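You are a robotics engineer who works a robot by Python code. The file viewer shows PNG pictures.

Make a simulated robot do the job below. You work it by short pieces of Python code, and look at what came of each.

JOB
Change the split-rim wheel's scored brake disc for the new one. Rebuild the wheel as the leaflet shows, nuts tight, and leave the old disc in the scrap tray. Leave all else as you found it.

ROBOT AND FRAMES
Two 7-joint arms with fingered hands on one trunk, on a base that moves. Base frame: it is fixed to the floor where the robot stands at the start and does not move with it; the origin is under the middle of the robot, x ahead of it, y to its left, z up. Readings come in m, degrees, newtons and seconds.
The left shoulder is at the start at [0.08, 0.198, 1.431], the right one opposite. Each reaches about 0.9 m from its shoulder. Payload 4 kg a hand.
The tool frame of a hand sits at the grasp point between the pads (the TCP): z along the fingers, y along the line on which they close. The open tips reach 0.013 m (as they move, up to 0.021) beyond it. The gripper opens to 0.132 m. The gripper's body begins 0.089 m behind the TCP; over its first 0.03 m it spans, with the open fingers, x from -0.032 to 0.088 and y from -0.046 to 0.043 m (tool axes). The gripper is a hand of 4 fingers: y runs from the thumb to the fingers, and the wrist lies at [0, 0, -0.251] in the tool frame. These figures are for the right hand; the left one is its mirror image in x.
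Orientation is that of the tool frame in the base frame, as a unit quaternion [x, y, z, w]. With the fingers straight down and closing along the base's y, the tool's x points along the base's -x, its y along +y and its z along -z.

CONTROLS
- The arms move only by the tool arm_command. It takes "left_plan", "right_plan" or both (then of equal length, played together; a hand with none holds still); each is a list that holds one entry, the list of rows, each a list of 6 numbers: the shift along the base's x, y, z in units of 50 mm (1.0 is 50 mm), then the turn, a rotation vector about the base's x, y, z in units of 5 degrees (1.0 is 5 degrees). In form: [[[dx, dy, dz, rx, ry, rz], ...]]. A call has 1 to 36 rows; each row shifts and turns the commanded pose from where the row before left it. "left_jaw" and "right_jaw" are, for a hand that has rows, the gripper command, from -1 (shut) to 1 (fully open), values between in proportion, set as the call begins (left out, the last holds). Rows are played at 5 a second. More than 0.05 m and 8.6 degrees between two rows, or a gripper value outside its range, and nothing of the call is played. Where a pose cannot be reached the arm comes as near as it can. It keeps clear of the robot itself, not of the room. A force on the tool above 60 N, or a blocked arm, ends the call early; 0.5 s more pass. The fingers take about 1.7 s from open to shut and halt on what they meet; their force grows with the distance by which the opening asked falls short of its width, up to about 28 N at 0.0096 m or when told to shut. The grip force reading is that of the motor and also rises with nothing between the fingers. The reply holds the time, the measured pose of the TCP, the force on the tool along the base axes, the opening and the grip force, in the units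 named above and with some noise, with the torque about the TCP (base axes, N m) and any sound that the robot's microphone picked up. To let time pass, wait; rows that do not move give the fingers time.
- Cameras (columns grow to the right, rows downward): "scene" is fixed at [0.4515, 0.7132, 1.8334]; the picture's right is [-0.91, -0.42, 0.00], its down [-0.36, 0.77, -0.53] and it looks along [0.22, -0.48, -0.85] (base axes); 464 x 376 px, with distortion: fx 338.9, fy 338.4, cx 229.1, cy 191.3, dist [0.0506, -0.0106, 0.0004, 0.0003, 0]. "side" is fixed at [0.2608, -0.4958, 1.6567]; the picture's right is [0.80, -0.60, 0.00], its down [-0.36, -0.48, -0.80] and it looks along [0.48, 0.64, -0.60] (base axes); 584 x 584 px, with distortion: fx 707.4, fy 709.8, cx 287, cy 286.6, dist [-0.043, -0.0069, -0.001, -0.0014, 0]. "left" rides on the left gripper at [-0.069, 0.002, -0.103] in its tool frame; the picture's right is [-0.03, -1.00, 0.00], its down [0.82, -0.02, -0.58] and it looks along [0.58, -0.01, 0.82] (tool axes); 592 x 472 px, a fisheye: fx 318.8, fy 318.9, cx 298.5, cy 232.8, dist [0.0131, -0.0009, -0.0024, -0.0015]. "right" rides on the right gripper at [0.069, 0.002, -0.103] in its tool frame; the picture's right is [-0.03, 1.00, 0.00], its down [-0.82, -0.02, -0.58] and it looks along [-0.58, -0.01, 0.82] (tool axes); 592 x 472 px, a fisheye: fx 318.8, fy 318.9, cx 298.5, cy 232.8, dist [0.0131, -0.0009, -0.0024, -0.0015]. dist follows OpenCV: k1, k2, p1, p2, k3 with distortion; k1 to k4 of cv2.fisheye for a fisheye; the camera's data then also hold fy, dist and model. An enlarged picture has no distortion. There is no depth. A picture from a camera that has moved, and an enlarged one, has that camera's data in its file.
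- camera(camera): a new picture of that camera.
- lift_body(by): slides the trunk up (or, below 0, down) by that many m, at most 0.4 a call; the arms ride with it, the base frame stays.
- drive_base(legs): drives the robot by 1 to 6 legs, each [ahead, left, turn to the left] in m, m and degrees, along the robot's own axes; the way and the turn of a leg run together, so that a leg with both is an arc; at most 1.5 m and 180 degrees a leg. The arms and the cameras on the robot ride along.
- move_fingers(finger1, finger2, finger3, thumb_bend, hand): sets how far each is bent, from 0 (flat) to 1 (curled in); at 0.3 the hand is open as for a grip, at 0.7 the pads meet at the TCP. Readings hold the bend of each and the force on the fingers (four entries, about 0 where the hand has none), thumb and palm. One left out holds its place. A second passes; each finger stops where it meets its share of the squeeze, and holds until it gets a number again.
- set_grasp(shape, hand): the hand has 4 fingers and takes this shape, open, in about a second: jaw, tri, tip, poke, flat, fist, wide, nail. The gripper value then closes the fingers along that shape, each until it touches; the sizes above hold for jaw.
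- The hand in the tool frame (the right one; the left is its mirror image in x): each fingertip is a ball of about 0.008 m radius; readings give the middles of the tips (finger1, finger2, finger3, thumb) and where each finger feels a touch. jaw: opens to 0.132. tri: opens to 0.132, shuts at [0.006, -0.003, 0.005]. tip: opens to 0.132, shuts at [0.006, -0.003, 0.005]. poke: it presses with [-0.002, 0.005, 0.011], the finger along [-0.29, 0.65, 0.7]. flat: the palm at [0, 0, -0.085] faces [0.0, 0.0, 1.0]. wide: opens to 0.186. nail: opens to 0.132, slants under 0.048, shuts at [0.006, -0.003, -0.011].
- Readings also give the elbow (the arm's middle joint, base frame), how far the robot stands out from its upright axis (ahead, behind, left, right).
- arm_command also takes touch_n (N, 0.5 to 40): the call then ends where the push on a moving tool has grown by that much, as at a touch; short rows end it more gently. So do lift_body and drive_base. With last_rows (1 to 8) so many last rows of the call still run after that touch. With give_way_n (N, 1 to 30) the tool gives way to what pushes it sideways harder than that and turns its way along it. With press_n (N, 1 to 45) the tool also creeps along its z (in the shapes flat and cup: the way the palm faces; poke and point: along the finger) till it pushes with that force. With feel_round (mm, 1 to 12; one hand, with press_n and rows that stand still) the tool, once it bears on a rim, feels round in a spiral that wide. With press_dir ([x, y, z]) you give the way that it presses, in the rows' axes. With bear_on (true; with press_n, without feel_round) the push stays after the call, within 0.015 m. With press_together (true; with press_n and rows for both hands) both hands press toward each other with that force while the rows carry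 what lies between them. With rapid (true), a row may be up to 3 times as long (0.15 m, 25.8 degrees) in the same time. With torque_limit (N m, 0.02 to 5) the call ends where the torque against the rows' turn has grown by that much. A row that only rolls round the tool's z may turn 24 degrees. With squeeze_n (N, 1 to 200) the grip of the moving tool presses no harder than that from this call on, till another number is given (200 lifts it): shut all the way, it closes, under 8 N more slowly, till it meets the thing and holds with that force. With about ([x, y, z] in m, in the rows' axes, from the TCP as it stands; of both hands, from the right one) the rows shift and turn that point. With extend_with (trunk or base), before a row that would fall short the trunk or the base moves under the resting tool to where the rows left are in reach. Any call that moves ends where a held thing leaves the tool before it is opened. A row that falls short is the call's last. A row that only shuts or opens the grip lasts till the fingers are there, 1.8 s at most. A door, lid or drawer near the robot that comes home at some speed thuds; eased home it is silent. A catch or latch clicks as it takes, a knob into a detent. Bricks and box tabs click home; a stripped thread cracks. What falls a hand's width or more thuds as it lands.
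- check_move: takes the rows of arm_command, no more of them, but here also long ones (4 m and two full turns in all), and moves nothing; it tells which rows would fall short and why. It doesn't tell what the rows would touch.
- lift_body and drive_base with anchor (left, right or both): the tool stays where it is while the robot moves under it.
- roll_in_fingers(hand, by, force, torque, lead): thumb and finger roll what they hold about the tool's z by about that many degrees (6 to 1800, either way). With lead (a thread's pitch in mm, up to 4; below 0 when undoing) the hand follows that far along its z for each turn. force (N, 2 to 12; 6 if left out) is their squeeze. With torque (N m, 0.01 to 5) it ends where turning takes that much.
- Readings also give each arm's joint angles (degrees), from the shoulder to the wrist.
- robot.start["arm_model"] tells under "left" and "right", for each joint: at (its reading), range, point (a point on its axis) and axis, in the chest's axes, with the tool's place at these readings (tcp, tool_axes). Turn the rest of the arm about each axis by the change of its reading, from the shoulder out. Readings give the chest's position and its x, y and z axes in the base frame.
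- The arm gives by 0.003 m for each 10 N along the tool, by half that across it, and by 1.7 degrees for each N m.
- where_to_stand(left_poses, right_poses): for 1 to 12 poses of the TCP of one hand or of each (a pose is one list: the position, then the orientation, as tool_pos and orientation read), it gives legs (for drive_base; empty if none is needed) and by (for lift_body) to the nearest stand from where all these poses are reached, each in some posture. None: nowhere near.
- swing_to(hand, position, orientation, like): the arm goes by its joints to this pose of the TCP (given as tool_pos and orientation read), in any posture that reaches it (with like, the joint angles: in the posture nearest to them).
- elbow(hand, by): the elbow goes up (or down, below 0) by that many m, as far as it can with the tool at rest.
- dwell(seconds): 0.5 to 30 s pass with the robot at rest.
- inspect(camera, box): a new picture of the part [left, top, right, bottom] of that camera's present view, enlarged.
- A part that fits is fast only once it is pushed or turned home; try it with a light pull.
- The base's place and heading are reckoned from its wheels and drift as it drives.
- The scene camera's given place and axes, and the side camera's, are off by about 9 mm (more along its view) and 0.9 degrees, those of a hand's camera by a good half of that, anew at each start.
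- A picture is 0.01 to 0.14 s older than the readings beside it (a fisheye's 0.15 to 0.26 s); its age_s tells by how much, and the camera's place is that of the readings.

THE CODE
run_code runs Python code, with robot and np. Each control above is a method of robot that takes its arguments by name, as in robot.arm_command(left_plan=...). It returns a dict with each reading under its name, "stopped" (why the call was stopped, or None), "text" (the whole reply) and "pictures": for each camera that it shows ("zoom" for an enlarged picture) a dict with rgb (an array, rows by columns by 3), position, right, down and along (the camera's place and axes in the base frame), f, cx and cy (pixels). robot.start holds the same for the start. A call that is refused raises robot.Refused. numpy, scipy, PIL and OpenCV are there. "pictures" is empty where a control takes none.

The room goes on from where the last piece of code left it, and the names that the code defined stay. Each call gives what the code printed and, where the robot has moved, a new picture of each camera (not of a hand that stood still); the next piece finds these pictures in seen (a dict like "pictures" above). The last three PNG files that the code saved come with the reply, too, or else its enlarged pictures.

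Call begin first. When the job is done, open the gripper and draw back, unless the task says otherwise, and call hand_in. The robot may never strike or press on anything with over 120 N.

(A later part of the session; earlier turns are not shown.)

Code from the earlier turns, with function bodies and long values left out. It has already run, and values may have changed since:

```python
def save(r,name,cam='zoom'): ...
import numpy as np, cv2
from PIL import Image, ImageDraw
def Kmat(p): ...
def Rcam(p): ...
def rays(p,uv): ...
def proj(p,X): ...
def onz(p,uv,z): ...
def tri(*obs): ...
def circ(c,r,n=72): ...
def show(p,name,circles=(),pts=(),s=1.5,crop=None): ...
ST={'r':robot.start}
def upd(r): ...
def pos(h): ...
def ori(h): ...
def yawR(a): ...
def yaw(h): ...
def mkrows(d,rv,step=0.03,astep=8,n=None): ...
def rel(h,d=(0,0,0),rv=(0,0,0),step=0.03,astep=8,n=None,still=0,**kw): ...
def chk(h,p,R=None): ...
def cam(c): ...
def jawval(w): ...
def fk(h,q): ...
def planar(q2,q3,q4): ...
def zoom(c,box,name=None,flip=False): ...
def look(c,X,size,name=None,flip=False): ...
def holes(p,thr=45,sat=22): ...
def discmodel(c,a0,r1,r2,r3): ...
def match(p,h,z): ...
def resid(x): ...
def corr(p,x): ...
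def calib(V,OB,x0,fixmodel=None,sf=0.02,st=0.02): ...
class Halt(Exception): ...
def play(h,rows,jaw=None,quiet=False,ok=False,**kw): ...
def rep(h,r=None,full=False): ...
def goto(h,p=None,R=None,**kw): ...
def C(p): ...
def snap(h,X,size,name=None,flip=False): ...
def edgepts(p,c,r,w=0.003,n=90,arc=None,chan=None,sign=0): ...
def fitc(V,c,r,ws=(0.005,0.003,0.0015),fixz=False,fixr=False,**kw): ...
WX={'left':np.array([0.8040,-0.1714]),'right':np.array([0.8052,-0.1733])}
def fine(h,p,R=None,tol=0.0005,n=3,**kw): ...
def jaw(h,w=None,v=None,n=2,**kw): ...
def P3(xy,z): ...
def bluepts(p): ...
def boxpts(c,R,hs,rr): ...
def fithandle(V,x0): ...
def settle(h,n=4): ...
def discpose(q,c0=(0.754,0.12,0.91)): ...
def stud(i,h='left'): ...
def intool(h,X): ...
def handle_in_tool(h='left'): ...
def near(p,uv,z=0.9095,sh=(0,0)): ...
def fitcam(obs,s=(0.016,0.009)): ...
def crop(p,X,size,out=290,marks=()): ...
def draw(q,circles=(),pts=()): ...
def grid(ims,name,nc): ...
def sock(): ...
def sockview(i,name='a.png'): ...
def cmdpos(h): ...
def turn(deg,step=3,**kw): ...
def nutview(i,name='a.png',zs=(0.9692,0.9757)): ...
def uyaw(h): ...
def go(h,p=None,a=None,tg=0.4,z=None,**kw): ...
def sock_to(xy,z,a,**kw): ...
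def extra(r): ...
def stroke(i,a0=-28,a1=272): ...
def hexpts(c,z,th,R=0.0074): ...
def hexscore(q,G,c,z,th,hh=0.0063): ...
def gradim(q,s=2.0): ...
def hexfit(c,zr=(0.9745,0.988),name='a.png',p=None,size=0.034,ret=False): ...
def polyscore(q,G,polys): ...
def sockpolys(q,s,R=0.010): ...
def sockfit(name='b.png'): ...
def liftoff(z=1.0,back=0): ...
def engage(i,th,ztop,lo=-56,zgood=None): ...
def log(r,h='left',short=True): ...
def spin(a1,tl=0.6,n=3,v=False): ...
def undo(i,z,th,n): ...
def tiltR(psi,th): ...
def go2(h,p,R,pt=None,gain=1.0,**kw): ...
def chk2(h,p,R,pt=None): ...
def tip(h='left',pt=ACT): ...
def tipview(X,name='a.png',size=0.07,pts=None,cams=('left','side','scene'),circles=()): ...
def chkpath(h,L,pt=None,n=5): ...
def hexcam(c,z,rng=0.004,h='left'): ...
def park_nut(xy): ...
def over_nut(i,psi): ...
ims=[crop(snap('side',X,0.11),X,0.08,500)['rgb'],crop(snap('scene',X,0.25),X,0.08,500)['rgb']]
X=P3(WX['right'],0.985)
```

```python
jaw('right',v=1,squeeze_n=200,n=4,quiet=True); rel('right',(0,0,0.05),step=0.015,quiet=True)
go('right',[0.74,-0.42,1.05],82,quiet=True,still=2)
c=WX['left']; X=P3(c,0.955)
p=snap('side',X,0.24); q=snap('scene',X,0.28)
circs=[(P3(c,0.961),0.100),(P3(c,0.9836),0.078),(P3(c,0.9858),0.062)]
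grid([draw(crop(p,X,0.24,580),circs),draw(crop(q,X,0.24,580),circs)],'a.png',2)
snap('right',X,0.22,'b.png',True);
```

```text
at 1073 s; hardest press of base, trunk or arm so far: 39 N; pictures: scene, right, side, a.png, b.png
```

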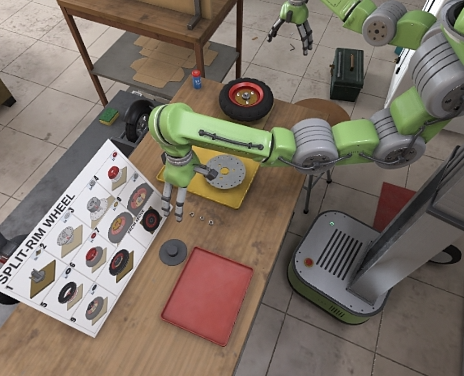

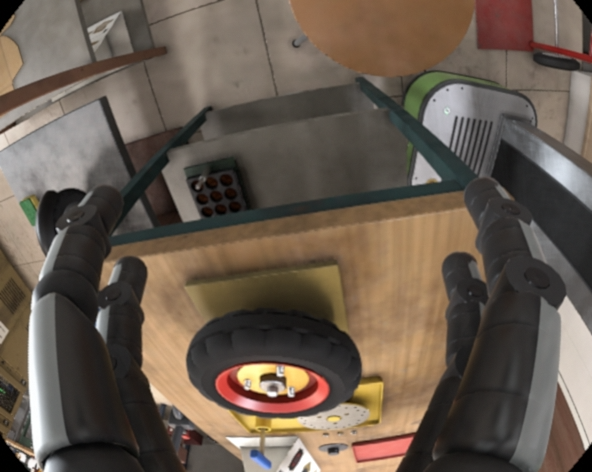

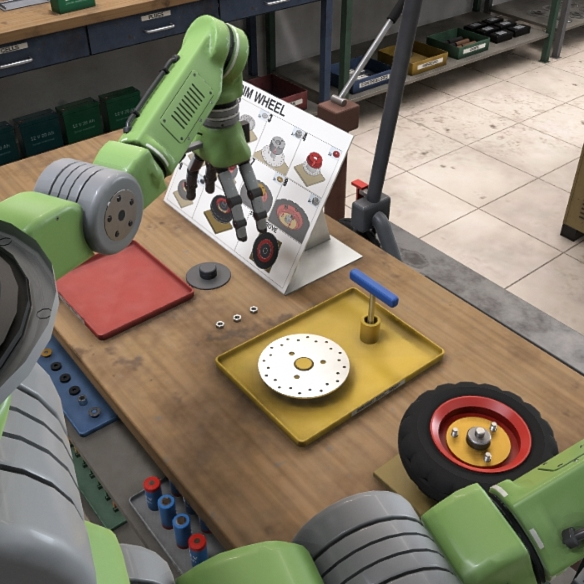

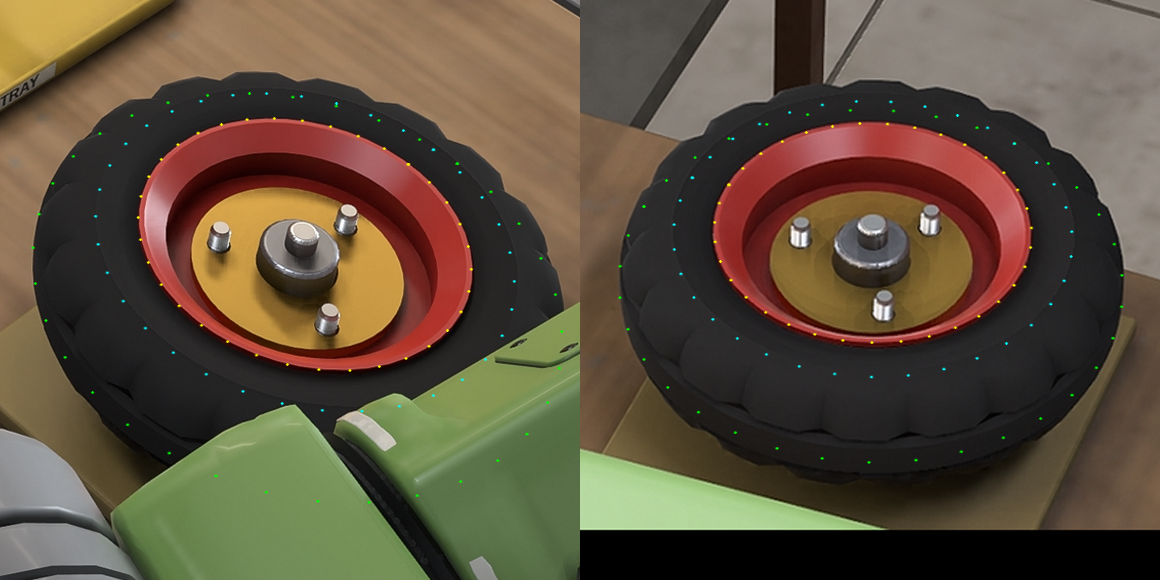

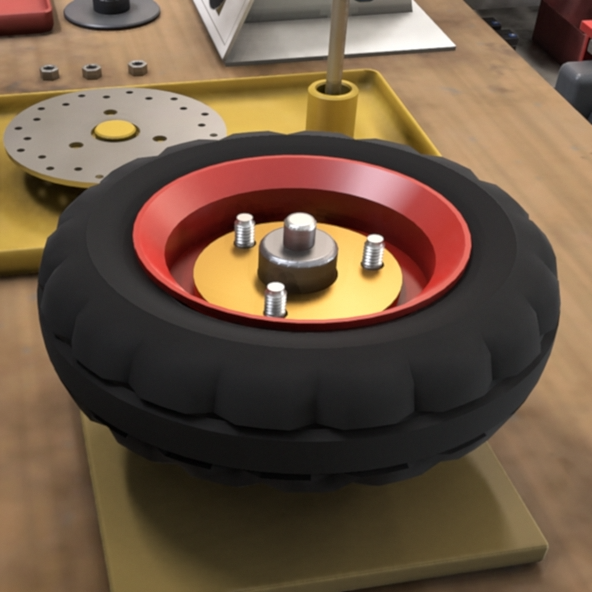

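```python
BETA=82; U=np.array([np.cos(np.radians(BETA)),np.sin(np.radians(BETA))]); SG={'left':1,'right':-1}
def side_pos(h,c,D,z): return P3(c+SG[h]*D*U,z)
go('left',[0.80,0.10,1.08],130,quiet=True,jaw=jawval(0.035)); go('left',side_pos('left',WX['left'],0.131,1.04),BETA,quiet=True)
go('right',side_pos('right',WX['right'],0.131,1.04),BETA,quiet=True,jaw=jawval(0.035))
for h in ('left','right'):
    go(h,side_pos(h,WX[h],0.131,1.0),BETA,quiet=True,step=0.015)
    r=go(h,side_pos(h,WX[h],0.131,0.9635),BETA,step=0.005,touch_n=3,still=2)
    if r['stopped']: raise Halt('touched early')
    r=rel(h,P3(-SG[h]*0.014*U,0),step=0.001,touch_n=2.5); print('D',np.linalg.norm(pos(h)[:2]-WX[h])); rep(h,full=True)
```

```text
l p [ 0.8227 -0.0423  0.9633] yaw 82.0 tilt [ 0.1 -0.1] F [0.5, 1.0, -0.1] M [-0.02, -0.01, -0.01] gap 0.034 grip 0.1 
l p [ 0.8221 -0.0537  0.9636] yaw 82.0 tilt [ 0.1 -0.1] F [0.0, 2.4, -0.2] M [0.04, 0.06, -0.01] gap 0.0339 grip 0.1 STOP
D 0.11967171762785059
l p [ 0.8221 -0.0537  0.9636] yaw 82.0 tilt [ 0.1 -0.1] F [0.0, 2.4, -0.2] M [0.04, 0.06, -0.01] gap 0.0339 grip 0.1 STOP
  ff [0.1, 1.3, 0.9, 0.1, 0.0, 0.1] bend [0.59, 0.59, 0.59, 0.6] tips [[-0.0182, 0.0253, 0.0063], [0.0181, 0.0256, 0.005], [0.0177, -0.0263, 0.0063], [-0.0174, -0.0259, 0.0069]] q [-6.8, 19.9, 40.8, 35.5, 140.0, 118.2, -31.2]
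r p [ 0.7873 -0.3037  0.9631] yaw 82.1 tilt [-0.1  0.1] F [0.4, 0.1, -0.3] M [-0.02, 0.02, 0.03] gap 0.0351 grip 0.0 
r p [ 0.7871 -0.2944  0.9633] yaw 82.1 tilt [-0.1  0.1] F [-0.1, -1.9, 0.0] M [0.02, 0.02, 0.04] gap 0.035 grip 0.0 STOP
D 0.12167957922346707
r p [ 0.7871 -0.2944  0.9633] yaw 82.1 tilt [-0.1  0.1] F [-0.1, -1.9, 0.0] M [0.02, 0.02, 0.04] gap 0.035 grip 0.0 STOP
  ff [0.0, 1.2, 1.0, 0.0, 0.0, 0.0] bend [0.6, 0.59, 0.59, 0.59] tips [[0.0176, 0.0252, 0.0045], [-0.0178, 0.0262, 0.0055], [-0.0179, -0.0246, 0.0066], [0.018, -0.0248, 0.0051]] q [-9.3, 26.0, 30.2, 42.5, 138.1, 122.0, -34.7]
at 1092 s; hardest press of base, trunk or arm so far: 39 N; pictures: scene, right, left, side
```

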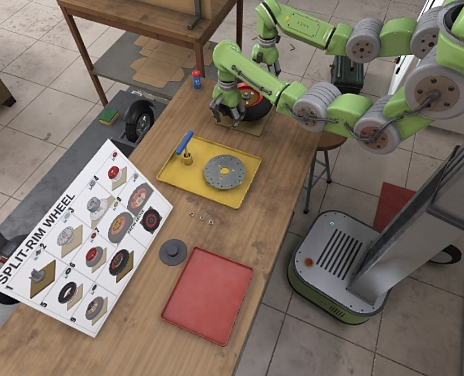

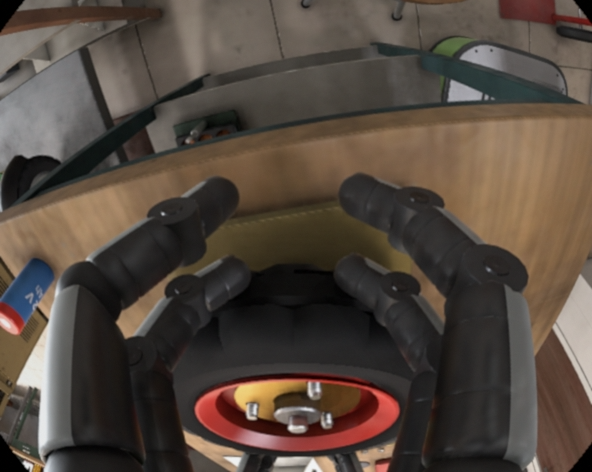

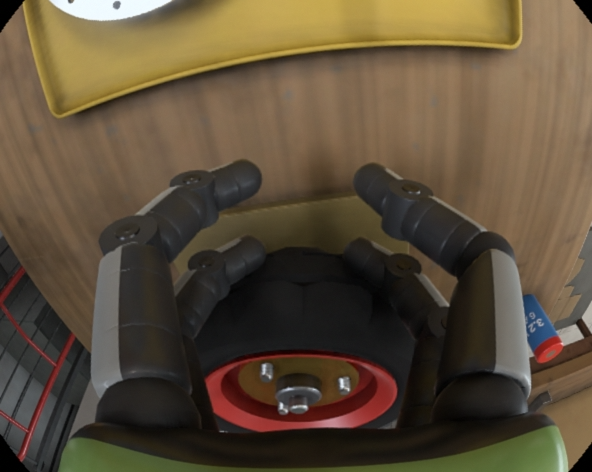

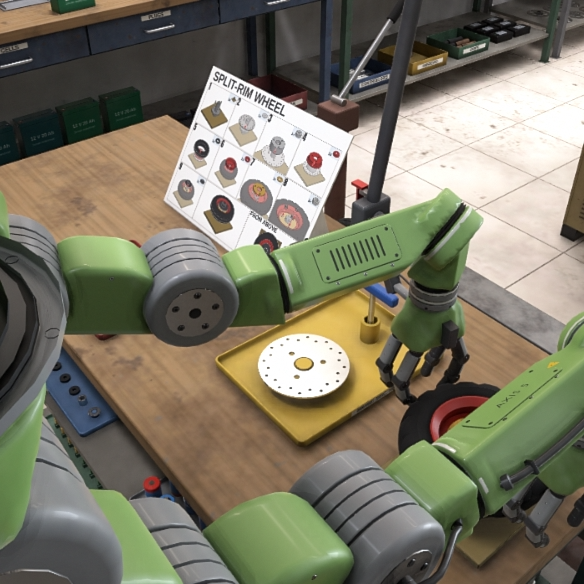

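```python
def both(dL,dR=None,rvL=(0,0,0),rvR=None,step=0.005,astep=3,n=None,still=0,ok=False,quiet=False,**kw):
    dR=dL if dR is None else dR; rvR=rvL if rvR is None else rvR
    n=n or max(1,int(np.ceil(max(np.linalg.norm(dL)/step,np.linalg.norm(dR)/step,np.linalg.norm(rvL)/astep)-1e-9)))
    L=mkrows(dL,rvL,n=n)+[[0]*6]*still; Rr=mkrows(dR,rvR,n=n)+[[0]*6]*still
    for i in range(0,len(L),36):
        r=upd(robot.arm_command(left_plan=[L[i:i+36]],right_plan=[Rr[i:i+36]],**kw)); extra(r)
        if ('out of reach' in r['text']) or ('leant' in r['text']) or (r['stopped'] and not(ok or 'touch_n' in kw)): rep2(); raise Halt(str(r['stopped']))
        if r['stopped']: break
    if not quiet: rep2()
    return r
def rep2():
    r=ST['r']; FL=np.array(r['left_wrist_force']); FR=np.array(r['right_wrist_force'])
    print('L',pos('left'),'R',pos('right'),'span %.4f'%np.linalg.norm(pos('left')-pos('right')),'sq %.1f %.1f'%(FL[:2]@U,-FR[:2]@U),'net',(FL+FR).round(1),'Fz',FL[2],FR[2],'ff',r['left_finger forces'][:5],r['right_finger forces'][:5],'q2',r['left_joint angles'][1],r['right_joint angles'][1],'STOP' if r['stopped'] else '')
def squeeze():
    r=ST['r']; return (np.array(r['left_wrist_force'])[:2]@U-np.array(r['right_wrist_force'])[:2]@U)/2
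U3=P3(U,0); UNIT0=(cmdpos('left'),cmdpos('right')); print(UNIT0)
for k in range(10):
    both(-0.0015*U3,0.0015*U3,n=1,still=2)
    if squeeze()>17: break
UNIT1=(cmdpos('left'),cmdpos('right')); print(UNIT1)
rows=mkrows((0,0,0.05),(0,0,0),n=2)+mkrows((-0.198,-0.02,0),(0,0,0),n=6)+mkrows((0,0,-0.11),(0,0,0),n=3)
print(robot.check_move(left_plan=[rows],right_plan=[rows])['text'])
```

```text
(array([ 0.8215, -0.0528,  0.9635]), array([ 0.7877, -0.2948,  0.963 ]))
L [ 0.8219 -0.0542  0.9637] R [ 0.7873 -0.2939  0.9629] span 0.2422 sq 5.6 4.5 net [-0.8  1.2 -0.2] Fz -0.9 0.7 ff [0.1, 2.7, 1.8, 0.1, 0.0] [0.0, 2.7, 1.9, 0.1, 0.0] q2 19.8 26.3 
L [ 0.8217 -0.0533  0.9646] R [ 0.7871 -0.2935  0.9632] span 0.2427 sq 6.8 7.1 net [ 0.1 -0.3  2.2] Fz 0.1 2.1 ff [0.0, 3.9, 3.4, 0.1, 0.0] [0.0, 4.6, 2.9, 0.1, 0.0] q2 19.7 26.2 
L [ 0.8226 -0.0547  0.9635] R [ 0.7888 -0.293   0.9634] span 0.2407 sq 11.9 10.0 net [-1.   2.1  0.7] Fz -0.2 0.9 ff [0.0, 6.0, 4.5, 0.0, 0.0] [0.0, 5.7, 4.2, 0.0, 0.0] q2 20.0 26.4 
L [ 0.8225 -0.0548  0.9638] R [ 0.7875 -0.2942  0.9632] span 0.2419 sq 13.3 13.6 net [-2.3  0.1  1. ] Fz -0.7 1.7 ff [0.0, 8.4, 5.5, 0.0, 0.0] [0.0, 7.4, 6.1, 0.0, 0.1] q2 20.0 26.2 
L [ 0.8222 -0.0549  0.9636] R [ 0.7877 -0.294   0.9634] span 0.2416 sq 17.6 18.1 net [-1.4 -0.3  1.4] Fz 0.3 1.1 ff [0.0, 10.3, 7.0, 0.1, 0.1] [0.1, 9.8, 7.7, 0.1, 0.0] q2 19.9 26.3 
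(array([ 0.8204, -0.0605,  0.9638]), array([ 0.7885, -0.2872,  0.9632]))
every row is in reach
left fingertips at the last pose, as now bent (base frame): [[0.599, -0.059, 0.897], [0.595, -0.094, 0.898], [0.646, -0.102, 0.898], [0.651, -0.066, 0.897]]
right fingertips at the last pose, as now bent (base frame): [[0.563, -0.321, 0.898], [0.567, -0.285, 0.898], [0.619, -0.293, 0.897], [0.613, -0.328, 0.898]]
at 1097 s; hardest press of base, trunk or arm so far: 39 N; pictures: scene, side
```

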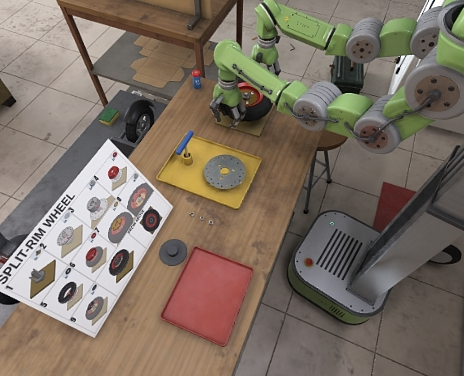

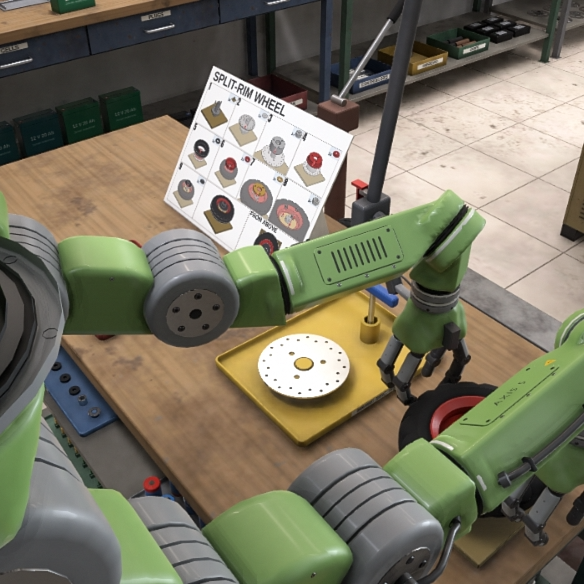

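```python
def unitview(z,name='a.png',c=None,size=0.15):
    X=P3(WX['left'] if c is None else c,z)
    ims=[crop(snap('scene',X,0.25),X,size*1.5,400)['rgb'],crop(snap('left',X,size*1.1),X,size,400)['rgb'][::-1,::-1],crop(snap('right',X,size*1.1),X,size,400)['rgb'][::-1,::-1]]
    grid(ims,name,3)
for k in range(5):
    r=both((0,0,0.003),step=0.001,still=2)
    if r['left_wrist_force'][2]+r['right_wrist_force'][2]<-16: break
unitview(0.985)
```

```text
L [ 0.8226 -0.0545  0.9639] R [ 0.7874 -0.2935  0.964 ] span 0.2416 sq 17.6 17.5 net [-0.2  0.1 -5. ] Fz -3.2 -1.8 ff [0.1, 10.3, 7.4, 0.0, 0.0] [0.0, 9.8, 7.9, 0.1, 0.0] q2 19.8 26.2 
L [ 0.8217 -0.0558  0.9649] R [ 0.7871 -0.2929  0.9654] span 0.2396 sq 16.7 16.6 net [  0.6   0.  -10.1] Fz -5.3 -4.8 ff [0.0, 10.1, 7.0, 0.1, 0.0] [0.0, 9.1, 7.7, 0.0, 0.0] q2 19.5 25.8 
L [ 0.8211 -0.0547  0.9687] R [ 0.7874 -0.292   0.968 ] span 0.2397 sq 17.4 18.2 net [ 2.  -1.1 -7.9] Fz -4.0 -3.9 ff [0.1, 10.4, 7.4, 0.0, 0.0] [0.0, 9.7, 8.1, 0.0, 0.1] q2 19.5 25.7 
L [ 0.8226 -0.0541  0.9712] R [ 0.788  -0.294   0.9704] span 0.2424 sq 16.7 16.9 net [ 0.  -0.2 -7.8] Fz -3.7 -4.1 ff [0.0, 10.1, 7.6, 0.0, 0.0] [0.0, 9.7, 7.8, 0.2, 0.1] q2 19.4 25.7 
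L [ 0.8221 -0.0547  0.9741] R [ 0.7883 -0.2932  0.9749] span 0.2409 sq 17.4 18.1 net [ 0.6 -0.8 -8.5] Fz -4.6 -3.9 ff [0.0, 10.2, 7.6, 0.0, 0.0] [0.0, 9.8, 7.8, 0.1, 0.0] q2 19.3 25.7
at 1103 s; hardest press of base, trunk or arm so far: 39 N; pictures: scene, right, left, side, a.png
```

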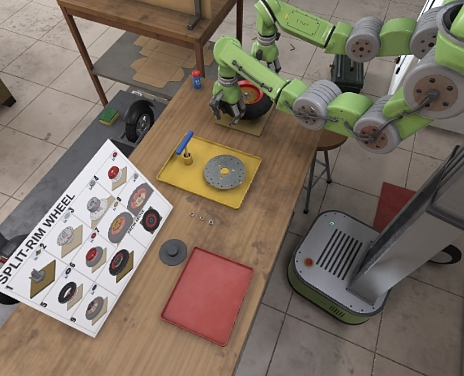

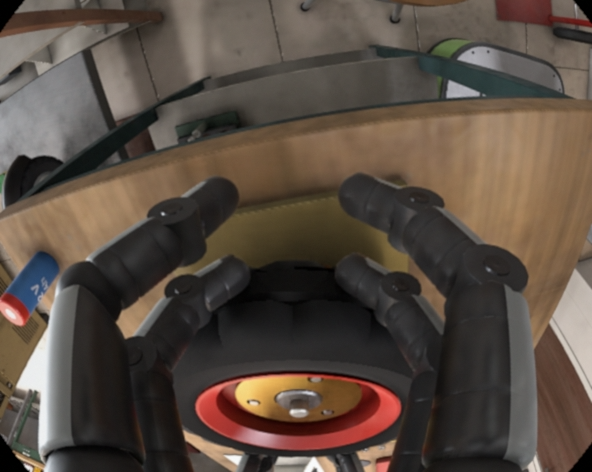

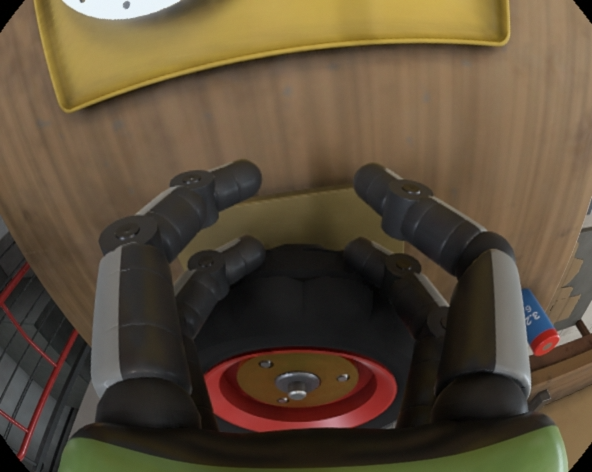

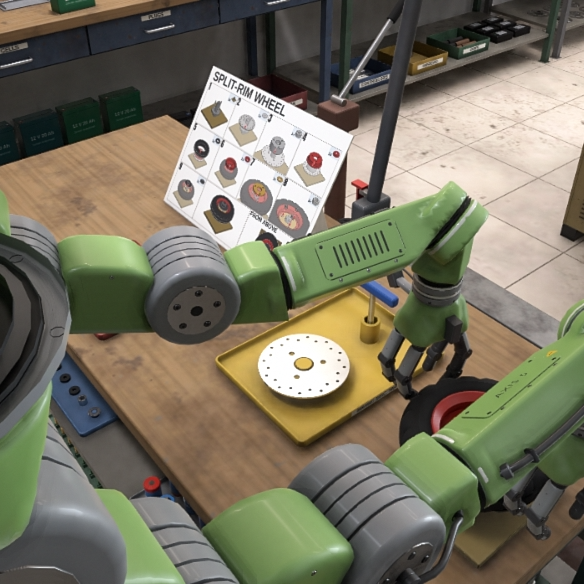

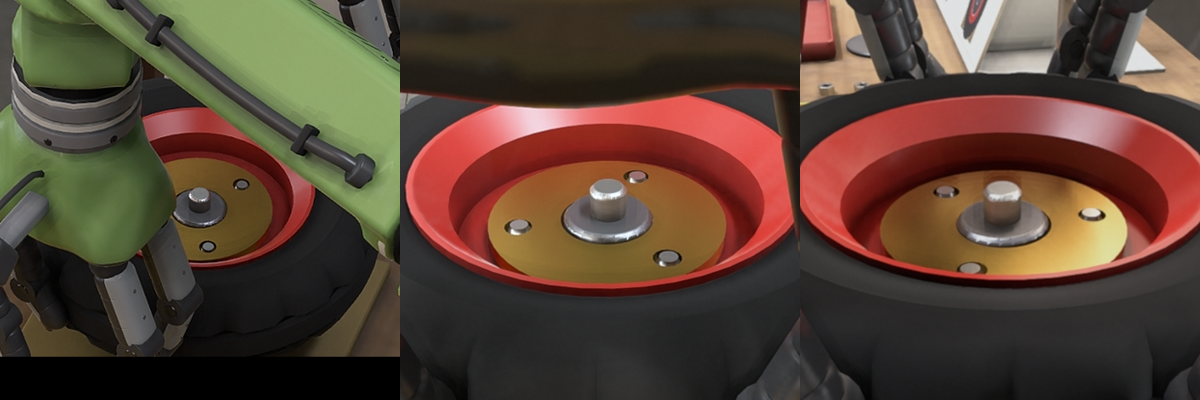

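```python
REF=[]
def keep():
    X=P3(WX['left'],pos('left')[2]+0.006)
    REF.append(dict(cl=cmdpos('left'),cr=cmdpos('right'),pl=pos('left'),pr=pos('right'),L=snap('left',X,0.15),R=snap('right',X,0.15),S=snap('scene',X,0.25)))
keep()
both((0,0,0.009),step=0.001,still=2); keep()
both((0,0,0.010),step=0.001,still=2); keep()
unitview(1.0,'a.png')
both((0,0,0.036),step=0.003,still=2); keep()
unitview(1.035,'b.png')
```

```text
L [ 0.8218 -0.0543  0.982 ] R [ 0.7889 -0.2942  0.9834] span 0.2421 sq 17.9 17.7 net [ 0.7  0.1 -8.3] Fz -4.3 -4.0 ff [0.1, 10.3, 7.5, 0.1, 0.1] [0.0, 9.8, 8.0, 0.1, 0.0] q2 19.0 25.2 
L [ 0.8212 -0.0545  0.9942] R [ 0.7879 -0.2929  0.9937] span 0.2407 sq 17.6 17.1 net [  0.4   0.5 -10.6] Fz -4.5 -6.1 ff [0.0, 10.1, 7.7, 0.0, 0.1] [0.0, 10.1, 7.9, 0.1, 0.0] q2 18.8 25.1 
L [ 0.822  -0.0542  1.0301] R [ 0.7881 -0.2931  1.0306] span 0.2413 sq 16.9 16.8 net [ 1.  -0.1 -9.5] Fz -4.4 -5.1 ff [0.0, 10.2, 7.3, 0.1, 0.1] [0.0, 10.2, 7.4, 0.0, 0.0] q2 18.6 24.6
at 1112 s; hardest press of base, trunk or arm so far: 39 N; pictures: scene, right, left, side, a.png, b.png
```

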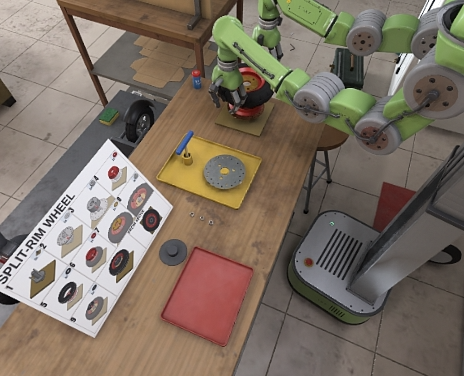

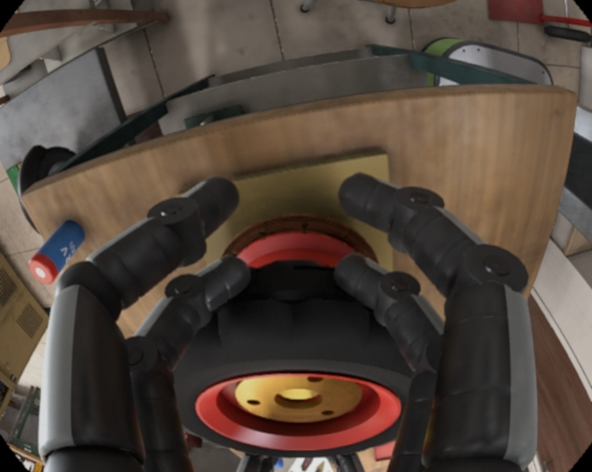

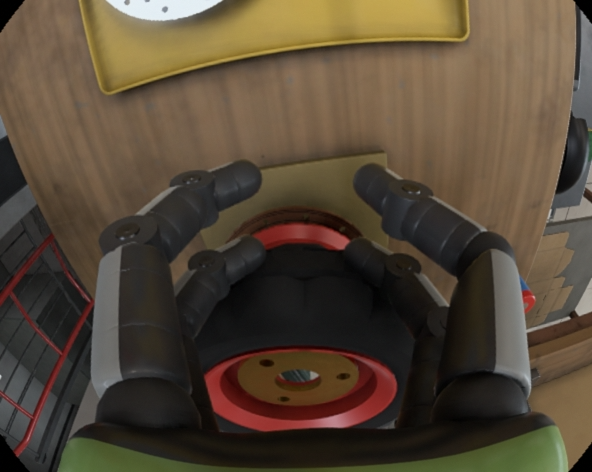

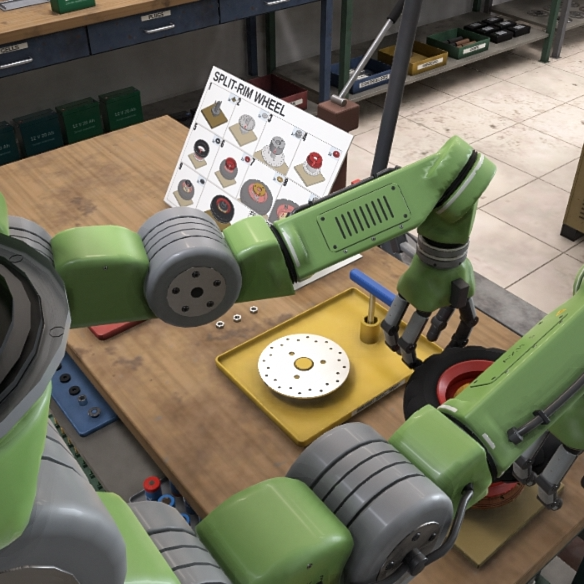

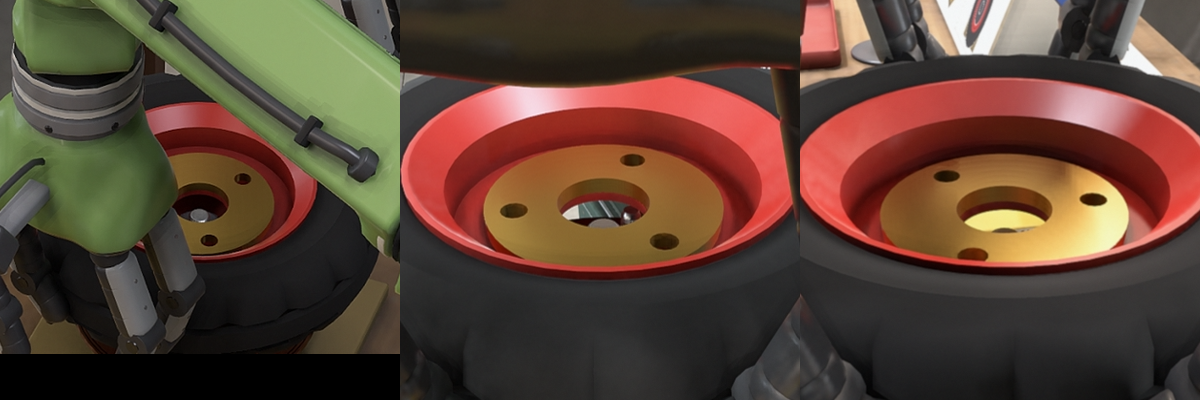

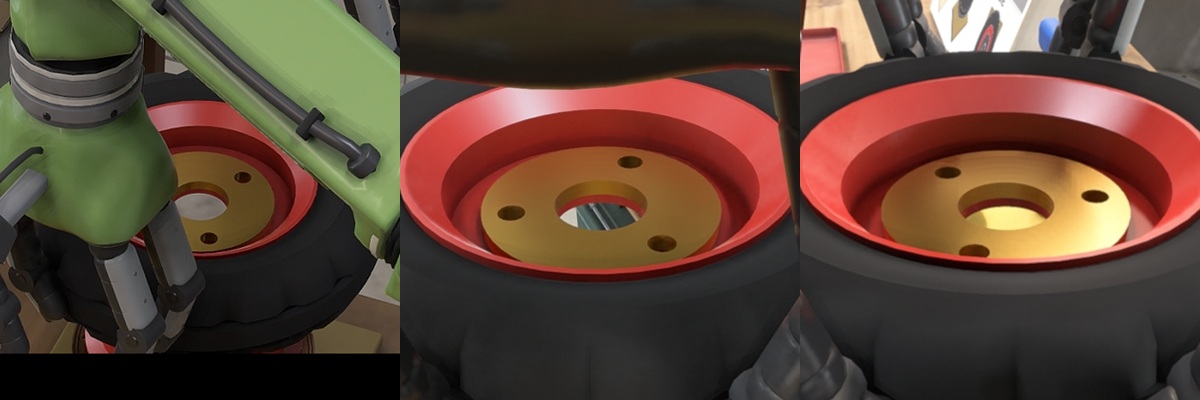

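```python
both((-0.07,-0.007,0),step=0.005); 
if squeeze()<12: raise Halt('squeeze low')
both((-0.07,-0.007,0),step=0.005)
if squeeze()<12: raise Halt('squeeze low')
both((-0.035,-0.004,-0.005),step=0.005); both((-0.024,-0.002,-0.03),step=0.005)
both((0,0,-0.06),step=0.005,still=2)
print(ST['r']['left_joint angles'],ST['r']['right_joint angles'])
```

```text
L [ 0.7524 -0.0628  1.0297] R [ 0.7174 -0.3012  1.0306] span 0.2410 sq 16.8 17.4 net [ 0.1 -0.6 -9. ] Fz -4.9 -4.1 ff [0.0, 10.7, 7.4, 0.1, 0.0] [0.0, 9.6, 8.5, 0.1, 0.0] q2 -0.9 3.2 
L [ 0.6802 -0.0687  1.0289] R [ 0.6476 -0.3081  1.0311] span 0.2416 sq 18.9 19.2 net [-0.7 -0.2 -8.4] Fz -4.4 -4.0 ff [0.1, 10.4, 9.1, 0.0, 0.0] [0.0, 11.5, 8.0, 0.1, 0.0] q2 -19.1 -17.4 
L [ 0.6456 -0.0736  1.0262] R [ 0.6124 -0.3124  1.0261] span 0.2411 sq 19.1 18.0 net [ 0.4  1.1 -9.8] Fz -4.9 -4.9 ff [0.1, 10.1, 8.9, 0.1, 0.0] [0.0, 11.2, 7.9, 0.0, 0.0] q2 -27.0 -26.8 
L [ 0.6212 -0.0763  0.9949] R [ 0.5887 -0.3135  0.9956] span 0.2394 sq 18.6 19.2 net [-1.  -0.5 -9.4] Fz -5.3 -4.1 ff [0.0, 10.4, 9.0, 0.1, 0.0] [0.0, 10.9, 8.6, 0.0, 0.1] q2 -30.3 -30.7 
L [ 0.6211 -0.0747  0.9333] R [ 0.5873 -0.3132  0.9342] span 0.2409 sq 18.8 19.1 net [-0.5 -0.2 -9.3] Fz -5.0 -4.3 ff [0.0, 10.5, 8.9, 0.0, 0.0] [0.0, 10.7, 8.6, 0.0, 0.0] q2 -26.3 -26.3 
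[-20.2, -26.3, 60.3, 68.9, 132.6, 129.3, -24.7] [-6.4, -26.3, 55.4, 75.6, 130.7, 132.5, -44.2]
at 1126 s; hardest press of base, trunk or arm so far: 39 N; pictures: scene, right, left, side
```

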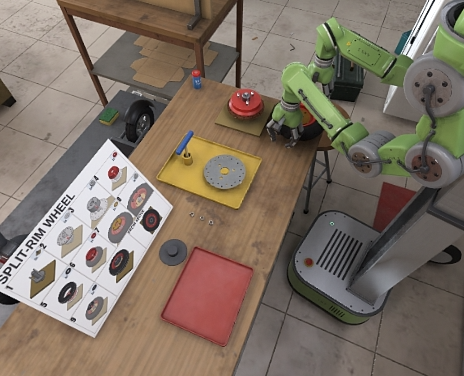

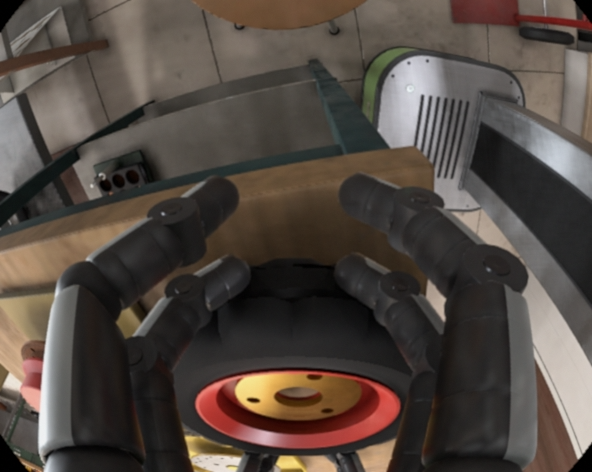

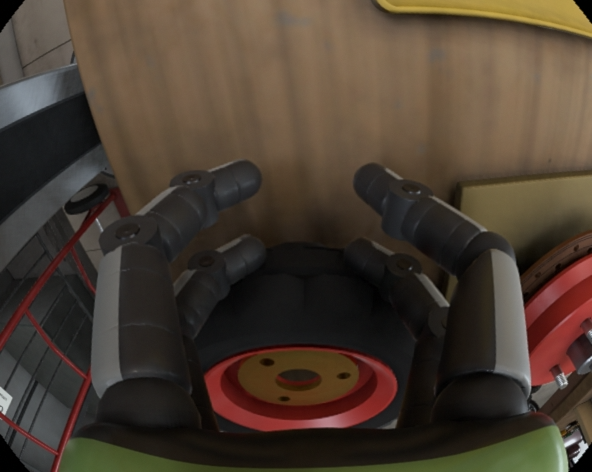

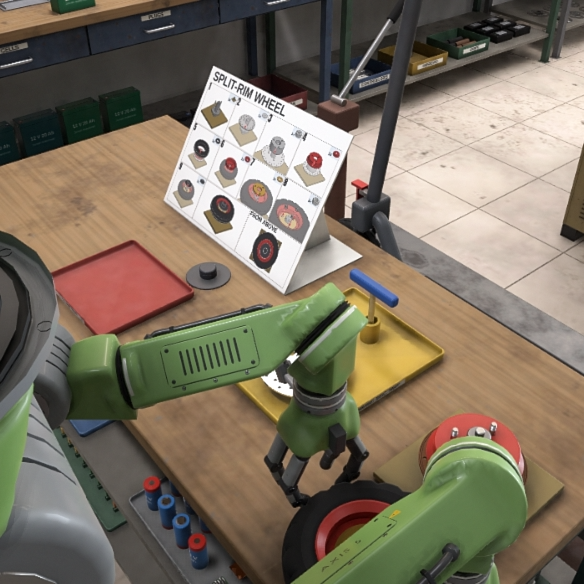

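```python
def netz(): r=ST['r']; return r['left_wrist_force'][2]+r['right_wrist_force'][2]
both((0,0,-0.018),step=0.003,still=2)
for k in range(10):
    both((0,0,-0.002),step=0.001,still=2)
    if netz()>-1.0: break
PARK1=(cmdpos('left'),cmdpos('right'),pos('left'),pos('right')); print(PARK1)
both(0.008*U3,-0.008*U3,step=0.001,still=2); PARK0=(cmdpos('left'),cmdpos('right'))
both(0.008*U3,-0.008*U3,step=0.002,still=1)
both((0,0,0.055),step=0.008); both((0.06,0,0.06),step=0.02)
```

```text
L [ 0.6216 -0.0749  0.9168] R [ 0.5869 -0.313   0.9176] span 0.2406 sq 19.3 20.2 net [-0.6 -0.8 -8.2] Fz -4.1 -4.1 ff [0.0, 10.3, 10.1, 0.0, 0.0] [0.0, 11.7, 8.7, 0.1, 0.0] q2 -25.1 -25.0 
L [ 0.6218 -0.0749  0.9149] R [ 0.5868 -0.3123  0.9158] span 0.2400 sq 17.1 18.2 net [-1.6 -0.9 -8.6] Fz -4.8 -3.8 ff [0.0, 9.2, 9.7, 0.0, 0.1] [0.1, 10.9, 7.7, 0.0, 0.0] q2 -24.9 -24.8 
L [ 0.6215 -0.0759  0.9128] R [ 0.587  -0.3139  0.9127] span 0.2405 sq 19.1 19.2 net [-1.   0.1 -9.4] Fz -4.9 -4.5 ff [0.0, 10.2, 10.1, 0.0, 0.1] [0.1, 11.5, 8.6, 0.0, 0.1] q2 -24.7 -24.6 
L [ 0.6213 -0.0766  0.9117] R [ 0.589  -0.3134  0.9118] span 0.2390 sq 20.2 20.0 net [ 0.   0.2 -6.1] Fz -2.6 -3.5 ff [0.1, 10.6, 10.6, 0.1, 0.0] [0.0, 12.1, 8.8, 0.1, 0.0] q2 -24.7 -24.5 
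L [ 0.6202 -0.0742  0.9115] R [ 0.5893 -0.3134  0.9114] span 0.2412 sq 20.3 20.3 net [-2.2  0.3  1.7] Fz 1.8 -0.1 ff [0.0, 11.0, 10.6, 0.1, 0.0] [0.0, 12.4, 8.9, 0.0, 0.0] q2 -24.6 -24.4 
(array([ 0.6203, -0.0811,  0.9124]), array([ 0.5882, -0.3081,  0.9119]), array([ 0.6202, -0.0742,  0.9115]), array([ 0.5893, -0.3134,  0.9114]))
L [ 0.6217 -0.0744  0.9121] R [ 0.5865 -0.3149  0.9134] span 0.2431 sq 1.3 2.6 net [ 0.  -1.3 -0.2] Fz -0.4 0.2 ff [0.0, 1.1, 0.5, 0.0, 0.0] [0.1, 1.0, 0.6, 0.0, 0.1] q2 -25.0 -24.6 
L [ 0.6233 -0.0652  0.9119] R [ 0.5863 -0.3242  0.9133] span 0.2616 sq -0.7 -0.1 net [-1.  -0.5  2.2] Fz 0.7 1.5 ff [0.1, 0.0, 0.0, 0.1, 0.1] [0.0, 0.0, 0.0, 0.0, 0.0] q2 -25.6 -24.5 
L [ 0.6228 -0.0657  0.9675] R [ 0.5855 -0.3247  0.9666] span 0.2617 sq -0.3 -0.5 net [ 1.1  0.  -0.8] Fz -0.6 -0.2 ff [0.0, 0.0, 0.1, 0.0, 0.1] [0.0, 0.1, 0.0, 0.0, 0.1] q2 -29.2 -28.1 
L [ 0.6821 -0.0652  1.0273] R [ 0.6472 -0.3248  1.0285] span 0.2619 sq 1.0 0.0 net [0.6 0.9 0.4] Fz 0.4 0.0 ff [0.0, 0.0, 0.1, 0.0, 0.0] [0.0, 0.1, 0.0, 0.0, 0.0] q2 -18.4 -16.5
at 1139 s; hardest press of base, trunk or arm so far: 39 N; pictures: scene, right, left, side
```

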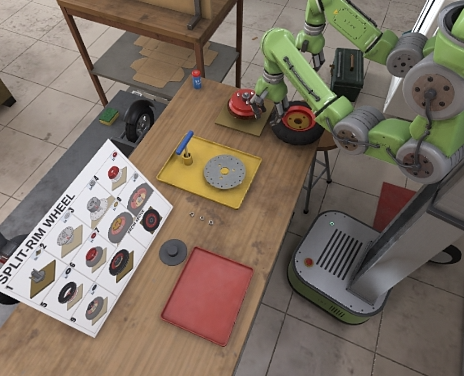

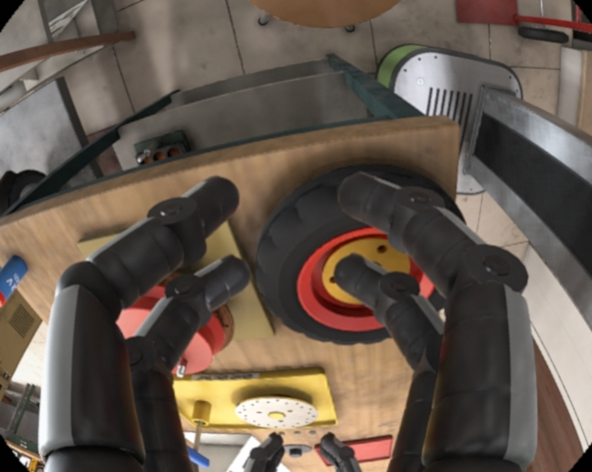

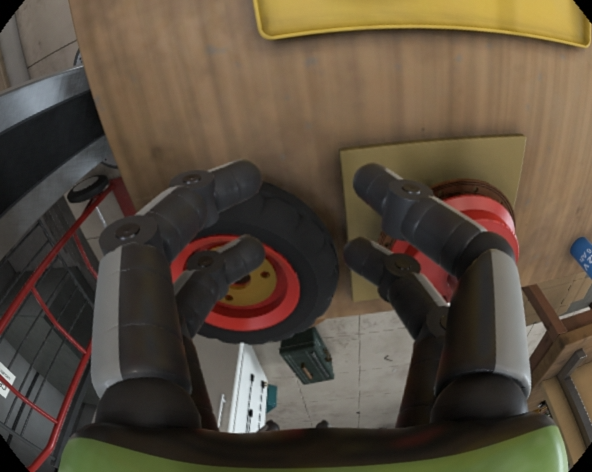

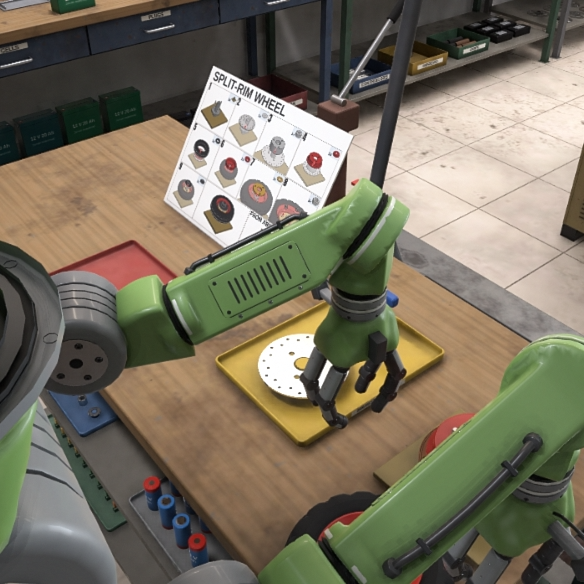

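```python
go('left',[0.76,0.0,1.07],100,quiet=True); go('left',[0.76,0.33,1.07],180,quiet=True,jaw=1)
go('right',[0.70,-0.50,1.05],82,quiet=True,jaw=1,still=2)
X=P3(WX['left'],0.94); snap('side',X,0.19,'a.png'); snap('right',X,0.2,'b.png',True)
RV=[]
for a in (90,0):
    go('right',P3(WX['right'],1.04),a,still=5,quiet=True); RV.append(snap('right',P3(WX['right'],0.95),0.2))
Image.fromarray(RV[0]['rgb']).save('c.png')
```

```text
at 1154 s; hardest press of base, trunk or arm so far: 39 N; pictures: scene, right, left, side, a.png, b.png, c.png
```

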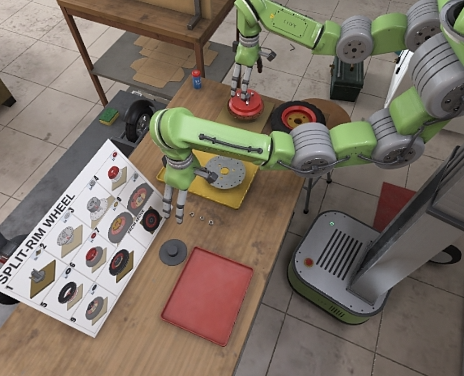

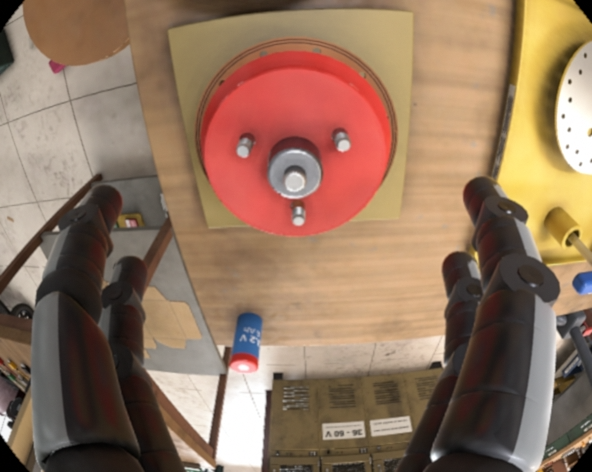

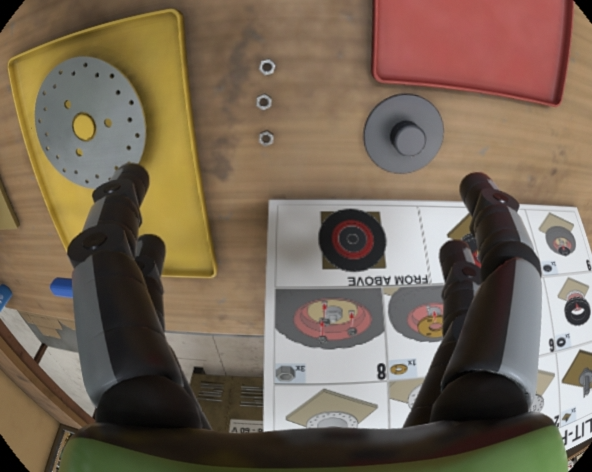

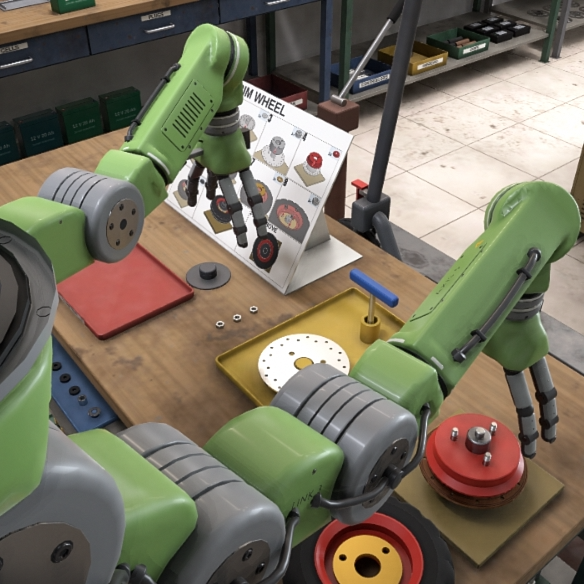

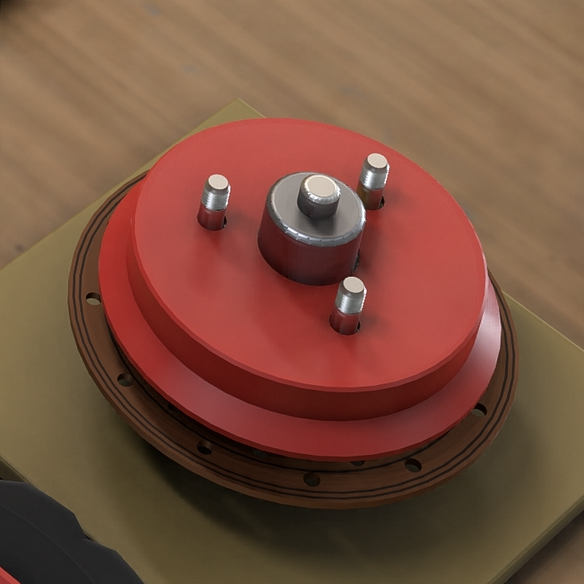

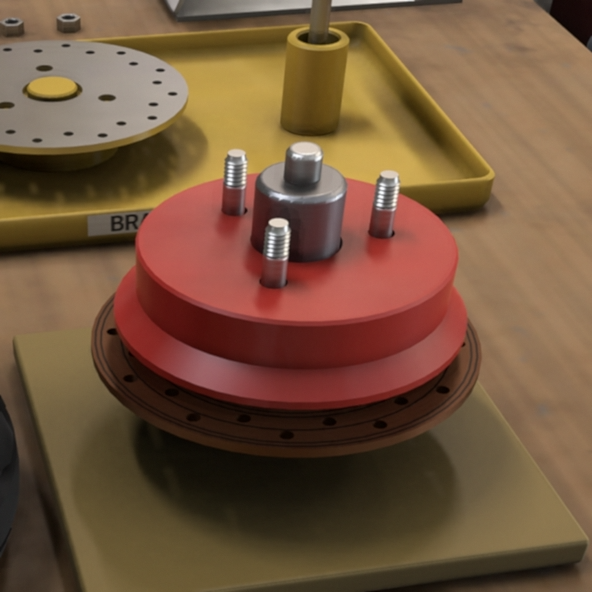

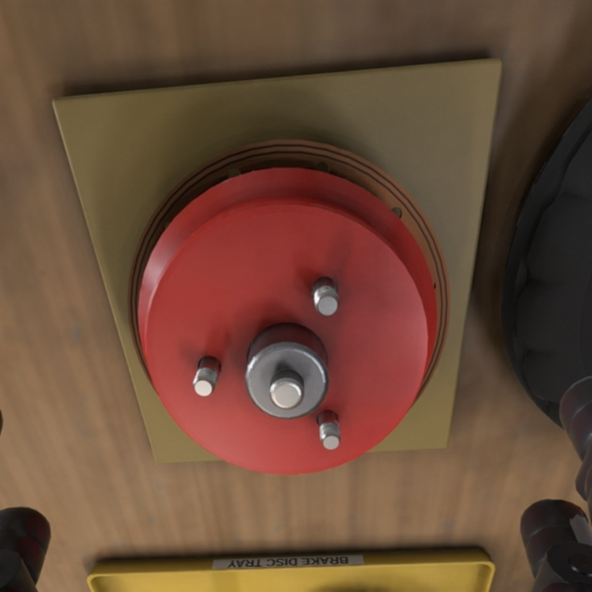

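```python
print(fitc(RV,P3(WX['right'],0.959),0.054,ws=(0.004,0.002,0.001)))
ps=snap('scene',P3(WX['left'],0.95),0.25)
h='right'
go(h,P3(WX[h],1.0),0,quiet=True,step=0.015); r=go(h,P3(WX[h],0.9585),0,step=0.005,touch_n=3,still=3)
if r['stopped']: raise Halt('touch')
jaw(h,v=-1,squeeze_n=20,n=6); rep(h,full=True); IR0=(cmdpos(h),pos(h))
pIR=snap(h,P3(WX[h],0.959),0.14,'a.png')
for k in range(3):
    r=rel(h,(0,0,0.004),step=0.001,still=2)
    if r[h+'_wrist_force'][2]<-12: raise Halt('stuck')
rep(h,full=True); snap(h,P3(WX[h],0.97),0.14,'b.png');
```

```text
(array([ 0.805 , -0.1745,  0.963 ,  0.0533]), 0.29, [84, 84])
r p [ 0.8053 -0.1734  0.9582] yaw -0.0 tilt [ 0.1 -0.1] F [-0.6, 0.3, -0.2] M [-0.02, 0.03, 0.0] gap 0.132 grip 0.1 
r p [ 0.8055 -0.1729  0.958 ] yaw 0.2 tilt [ 0.  -0.1] F [-0.2, 3.3, 0.0] M [-0.01, 0.05, 0.06] gap 0.0967 grip 20.6 
r p [ 0.8055 -0.1729  0.958 ] yaw 0.2 tilt [ 0.  -0.1] F [-0.2, 3.3, 0.0] M [-0.01, 0.05, 0.06] gap 0.0967 grip 20.6 
  ff [18.1, 18.8, 17.1, 0.0, 16.3, 0.0] bend [0.41, 0.41, 0.41, 0.41] tips [[0.0181, 0.0561, 0.0063], [-0.0171, 0.0562, 0.0059], [-0.0182, -0.0561, 0.0061], [0.0197, -0.0562, 0.0061]] q [-21.5, 41.8, 7.2, 46.2, 140.8, 116.7, 62.4]
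r p [ 0.8048 -0.1737  0.9612] yaw 0.1 tilt [-0.1 -0.2] F [1.0, 4.0, -3.1] M [0.0, 0.04, 0.05] gap 0.0969 grip 19.9 
r p [ 0.804  -0.1741  0.9645] yaw 0.1 tilt [ 0.  -0.1] F [0.0, 3.0, -2.3] M [0.01, 0.01, 0.06] gap 0.0969 grip 19.6 
r p [ 0.8049 -0.1722  0.969 ] yaw 0.1 tilt [ 0.  -0.2] F [0.3, 2.3, -2.0] M [-0.02, -0.02, 0.03] gap 0.0968 grip 20.4 
r p [ 0.8049 -0.1722  0.969 ] yaw 0.1 tilt [ 0.  -0.2] F [0.3, 2.3, -2.0] M [-0.02, -0.02, 0.03] gap 0.0968 grip 20.4 
  ff [18.5, 19.1, 17.4, 0.0, 16.5, 0.0] bend [0.41, 0.41, 0.41, 0.42] tips [[0.0181, 0.0561, 0.0063], [-0.0171, 0.0562, 0.0059], [-0.0182, -0.0561, 0.0061], [0.0197, -0.0562, 0.0061]] q [-21.6, 40.8, 9.0, 47.5, 139.1, 119.8, 60.7]
at 1165 s; hardest press of base, trunk or arm so far: 39 N; pictures: scene, right, side, a.png, b.png
```

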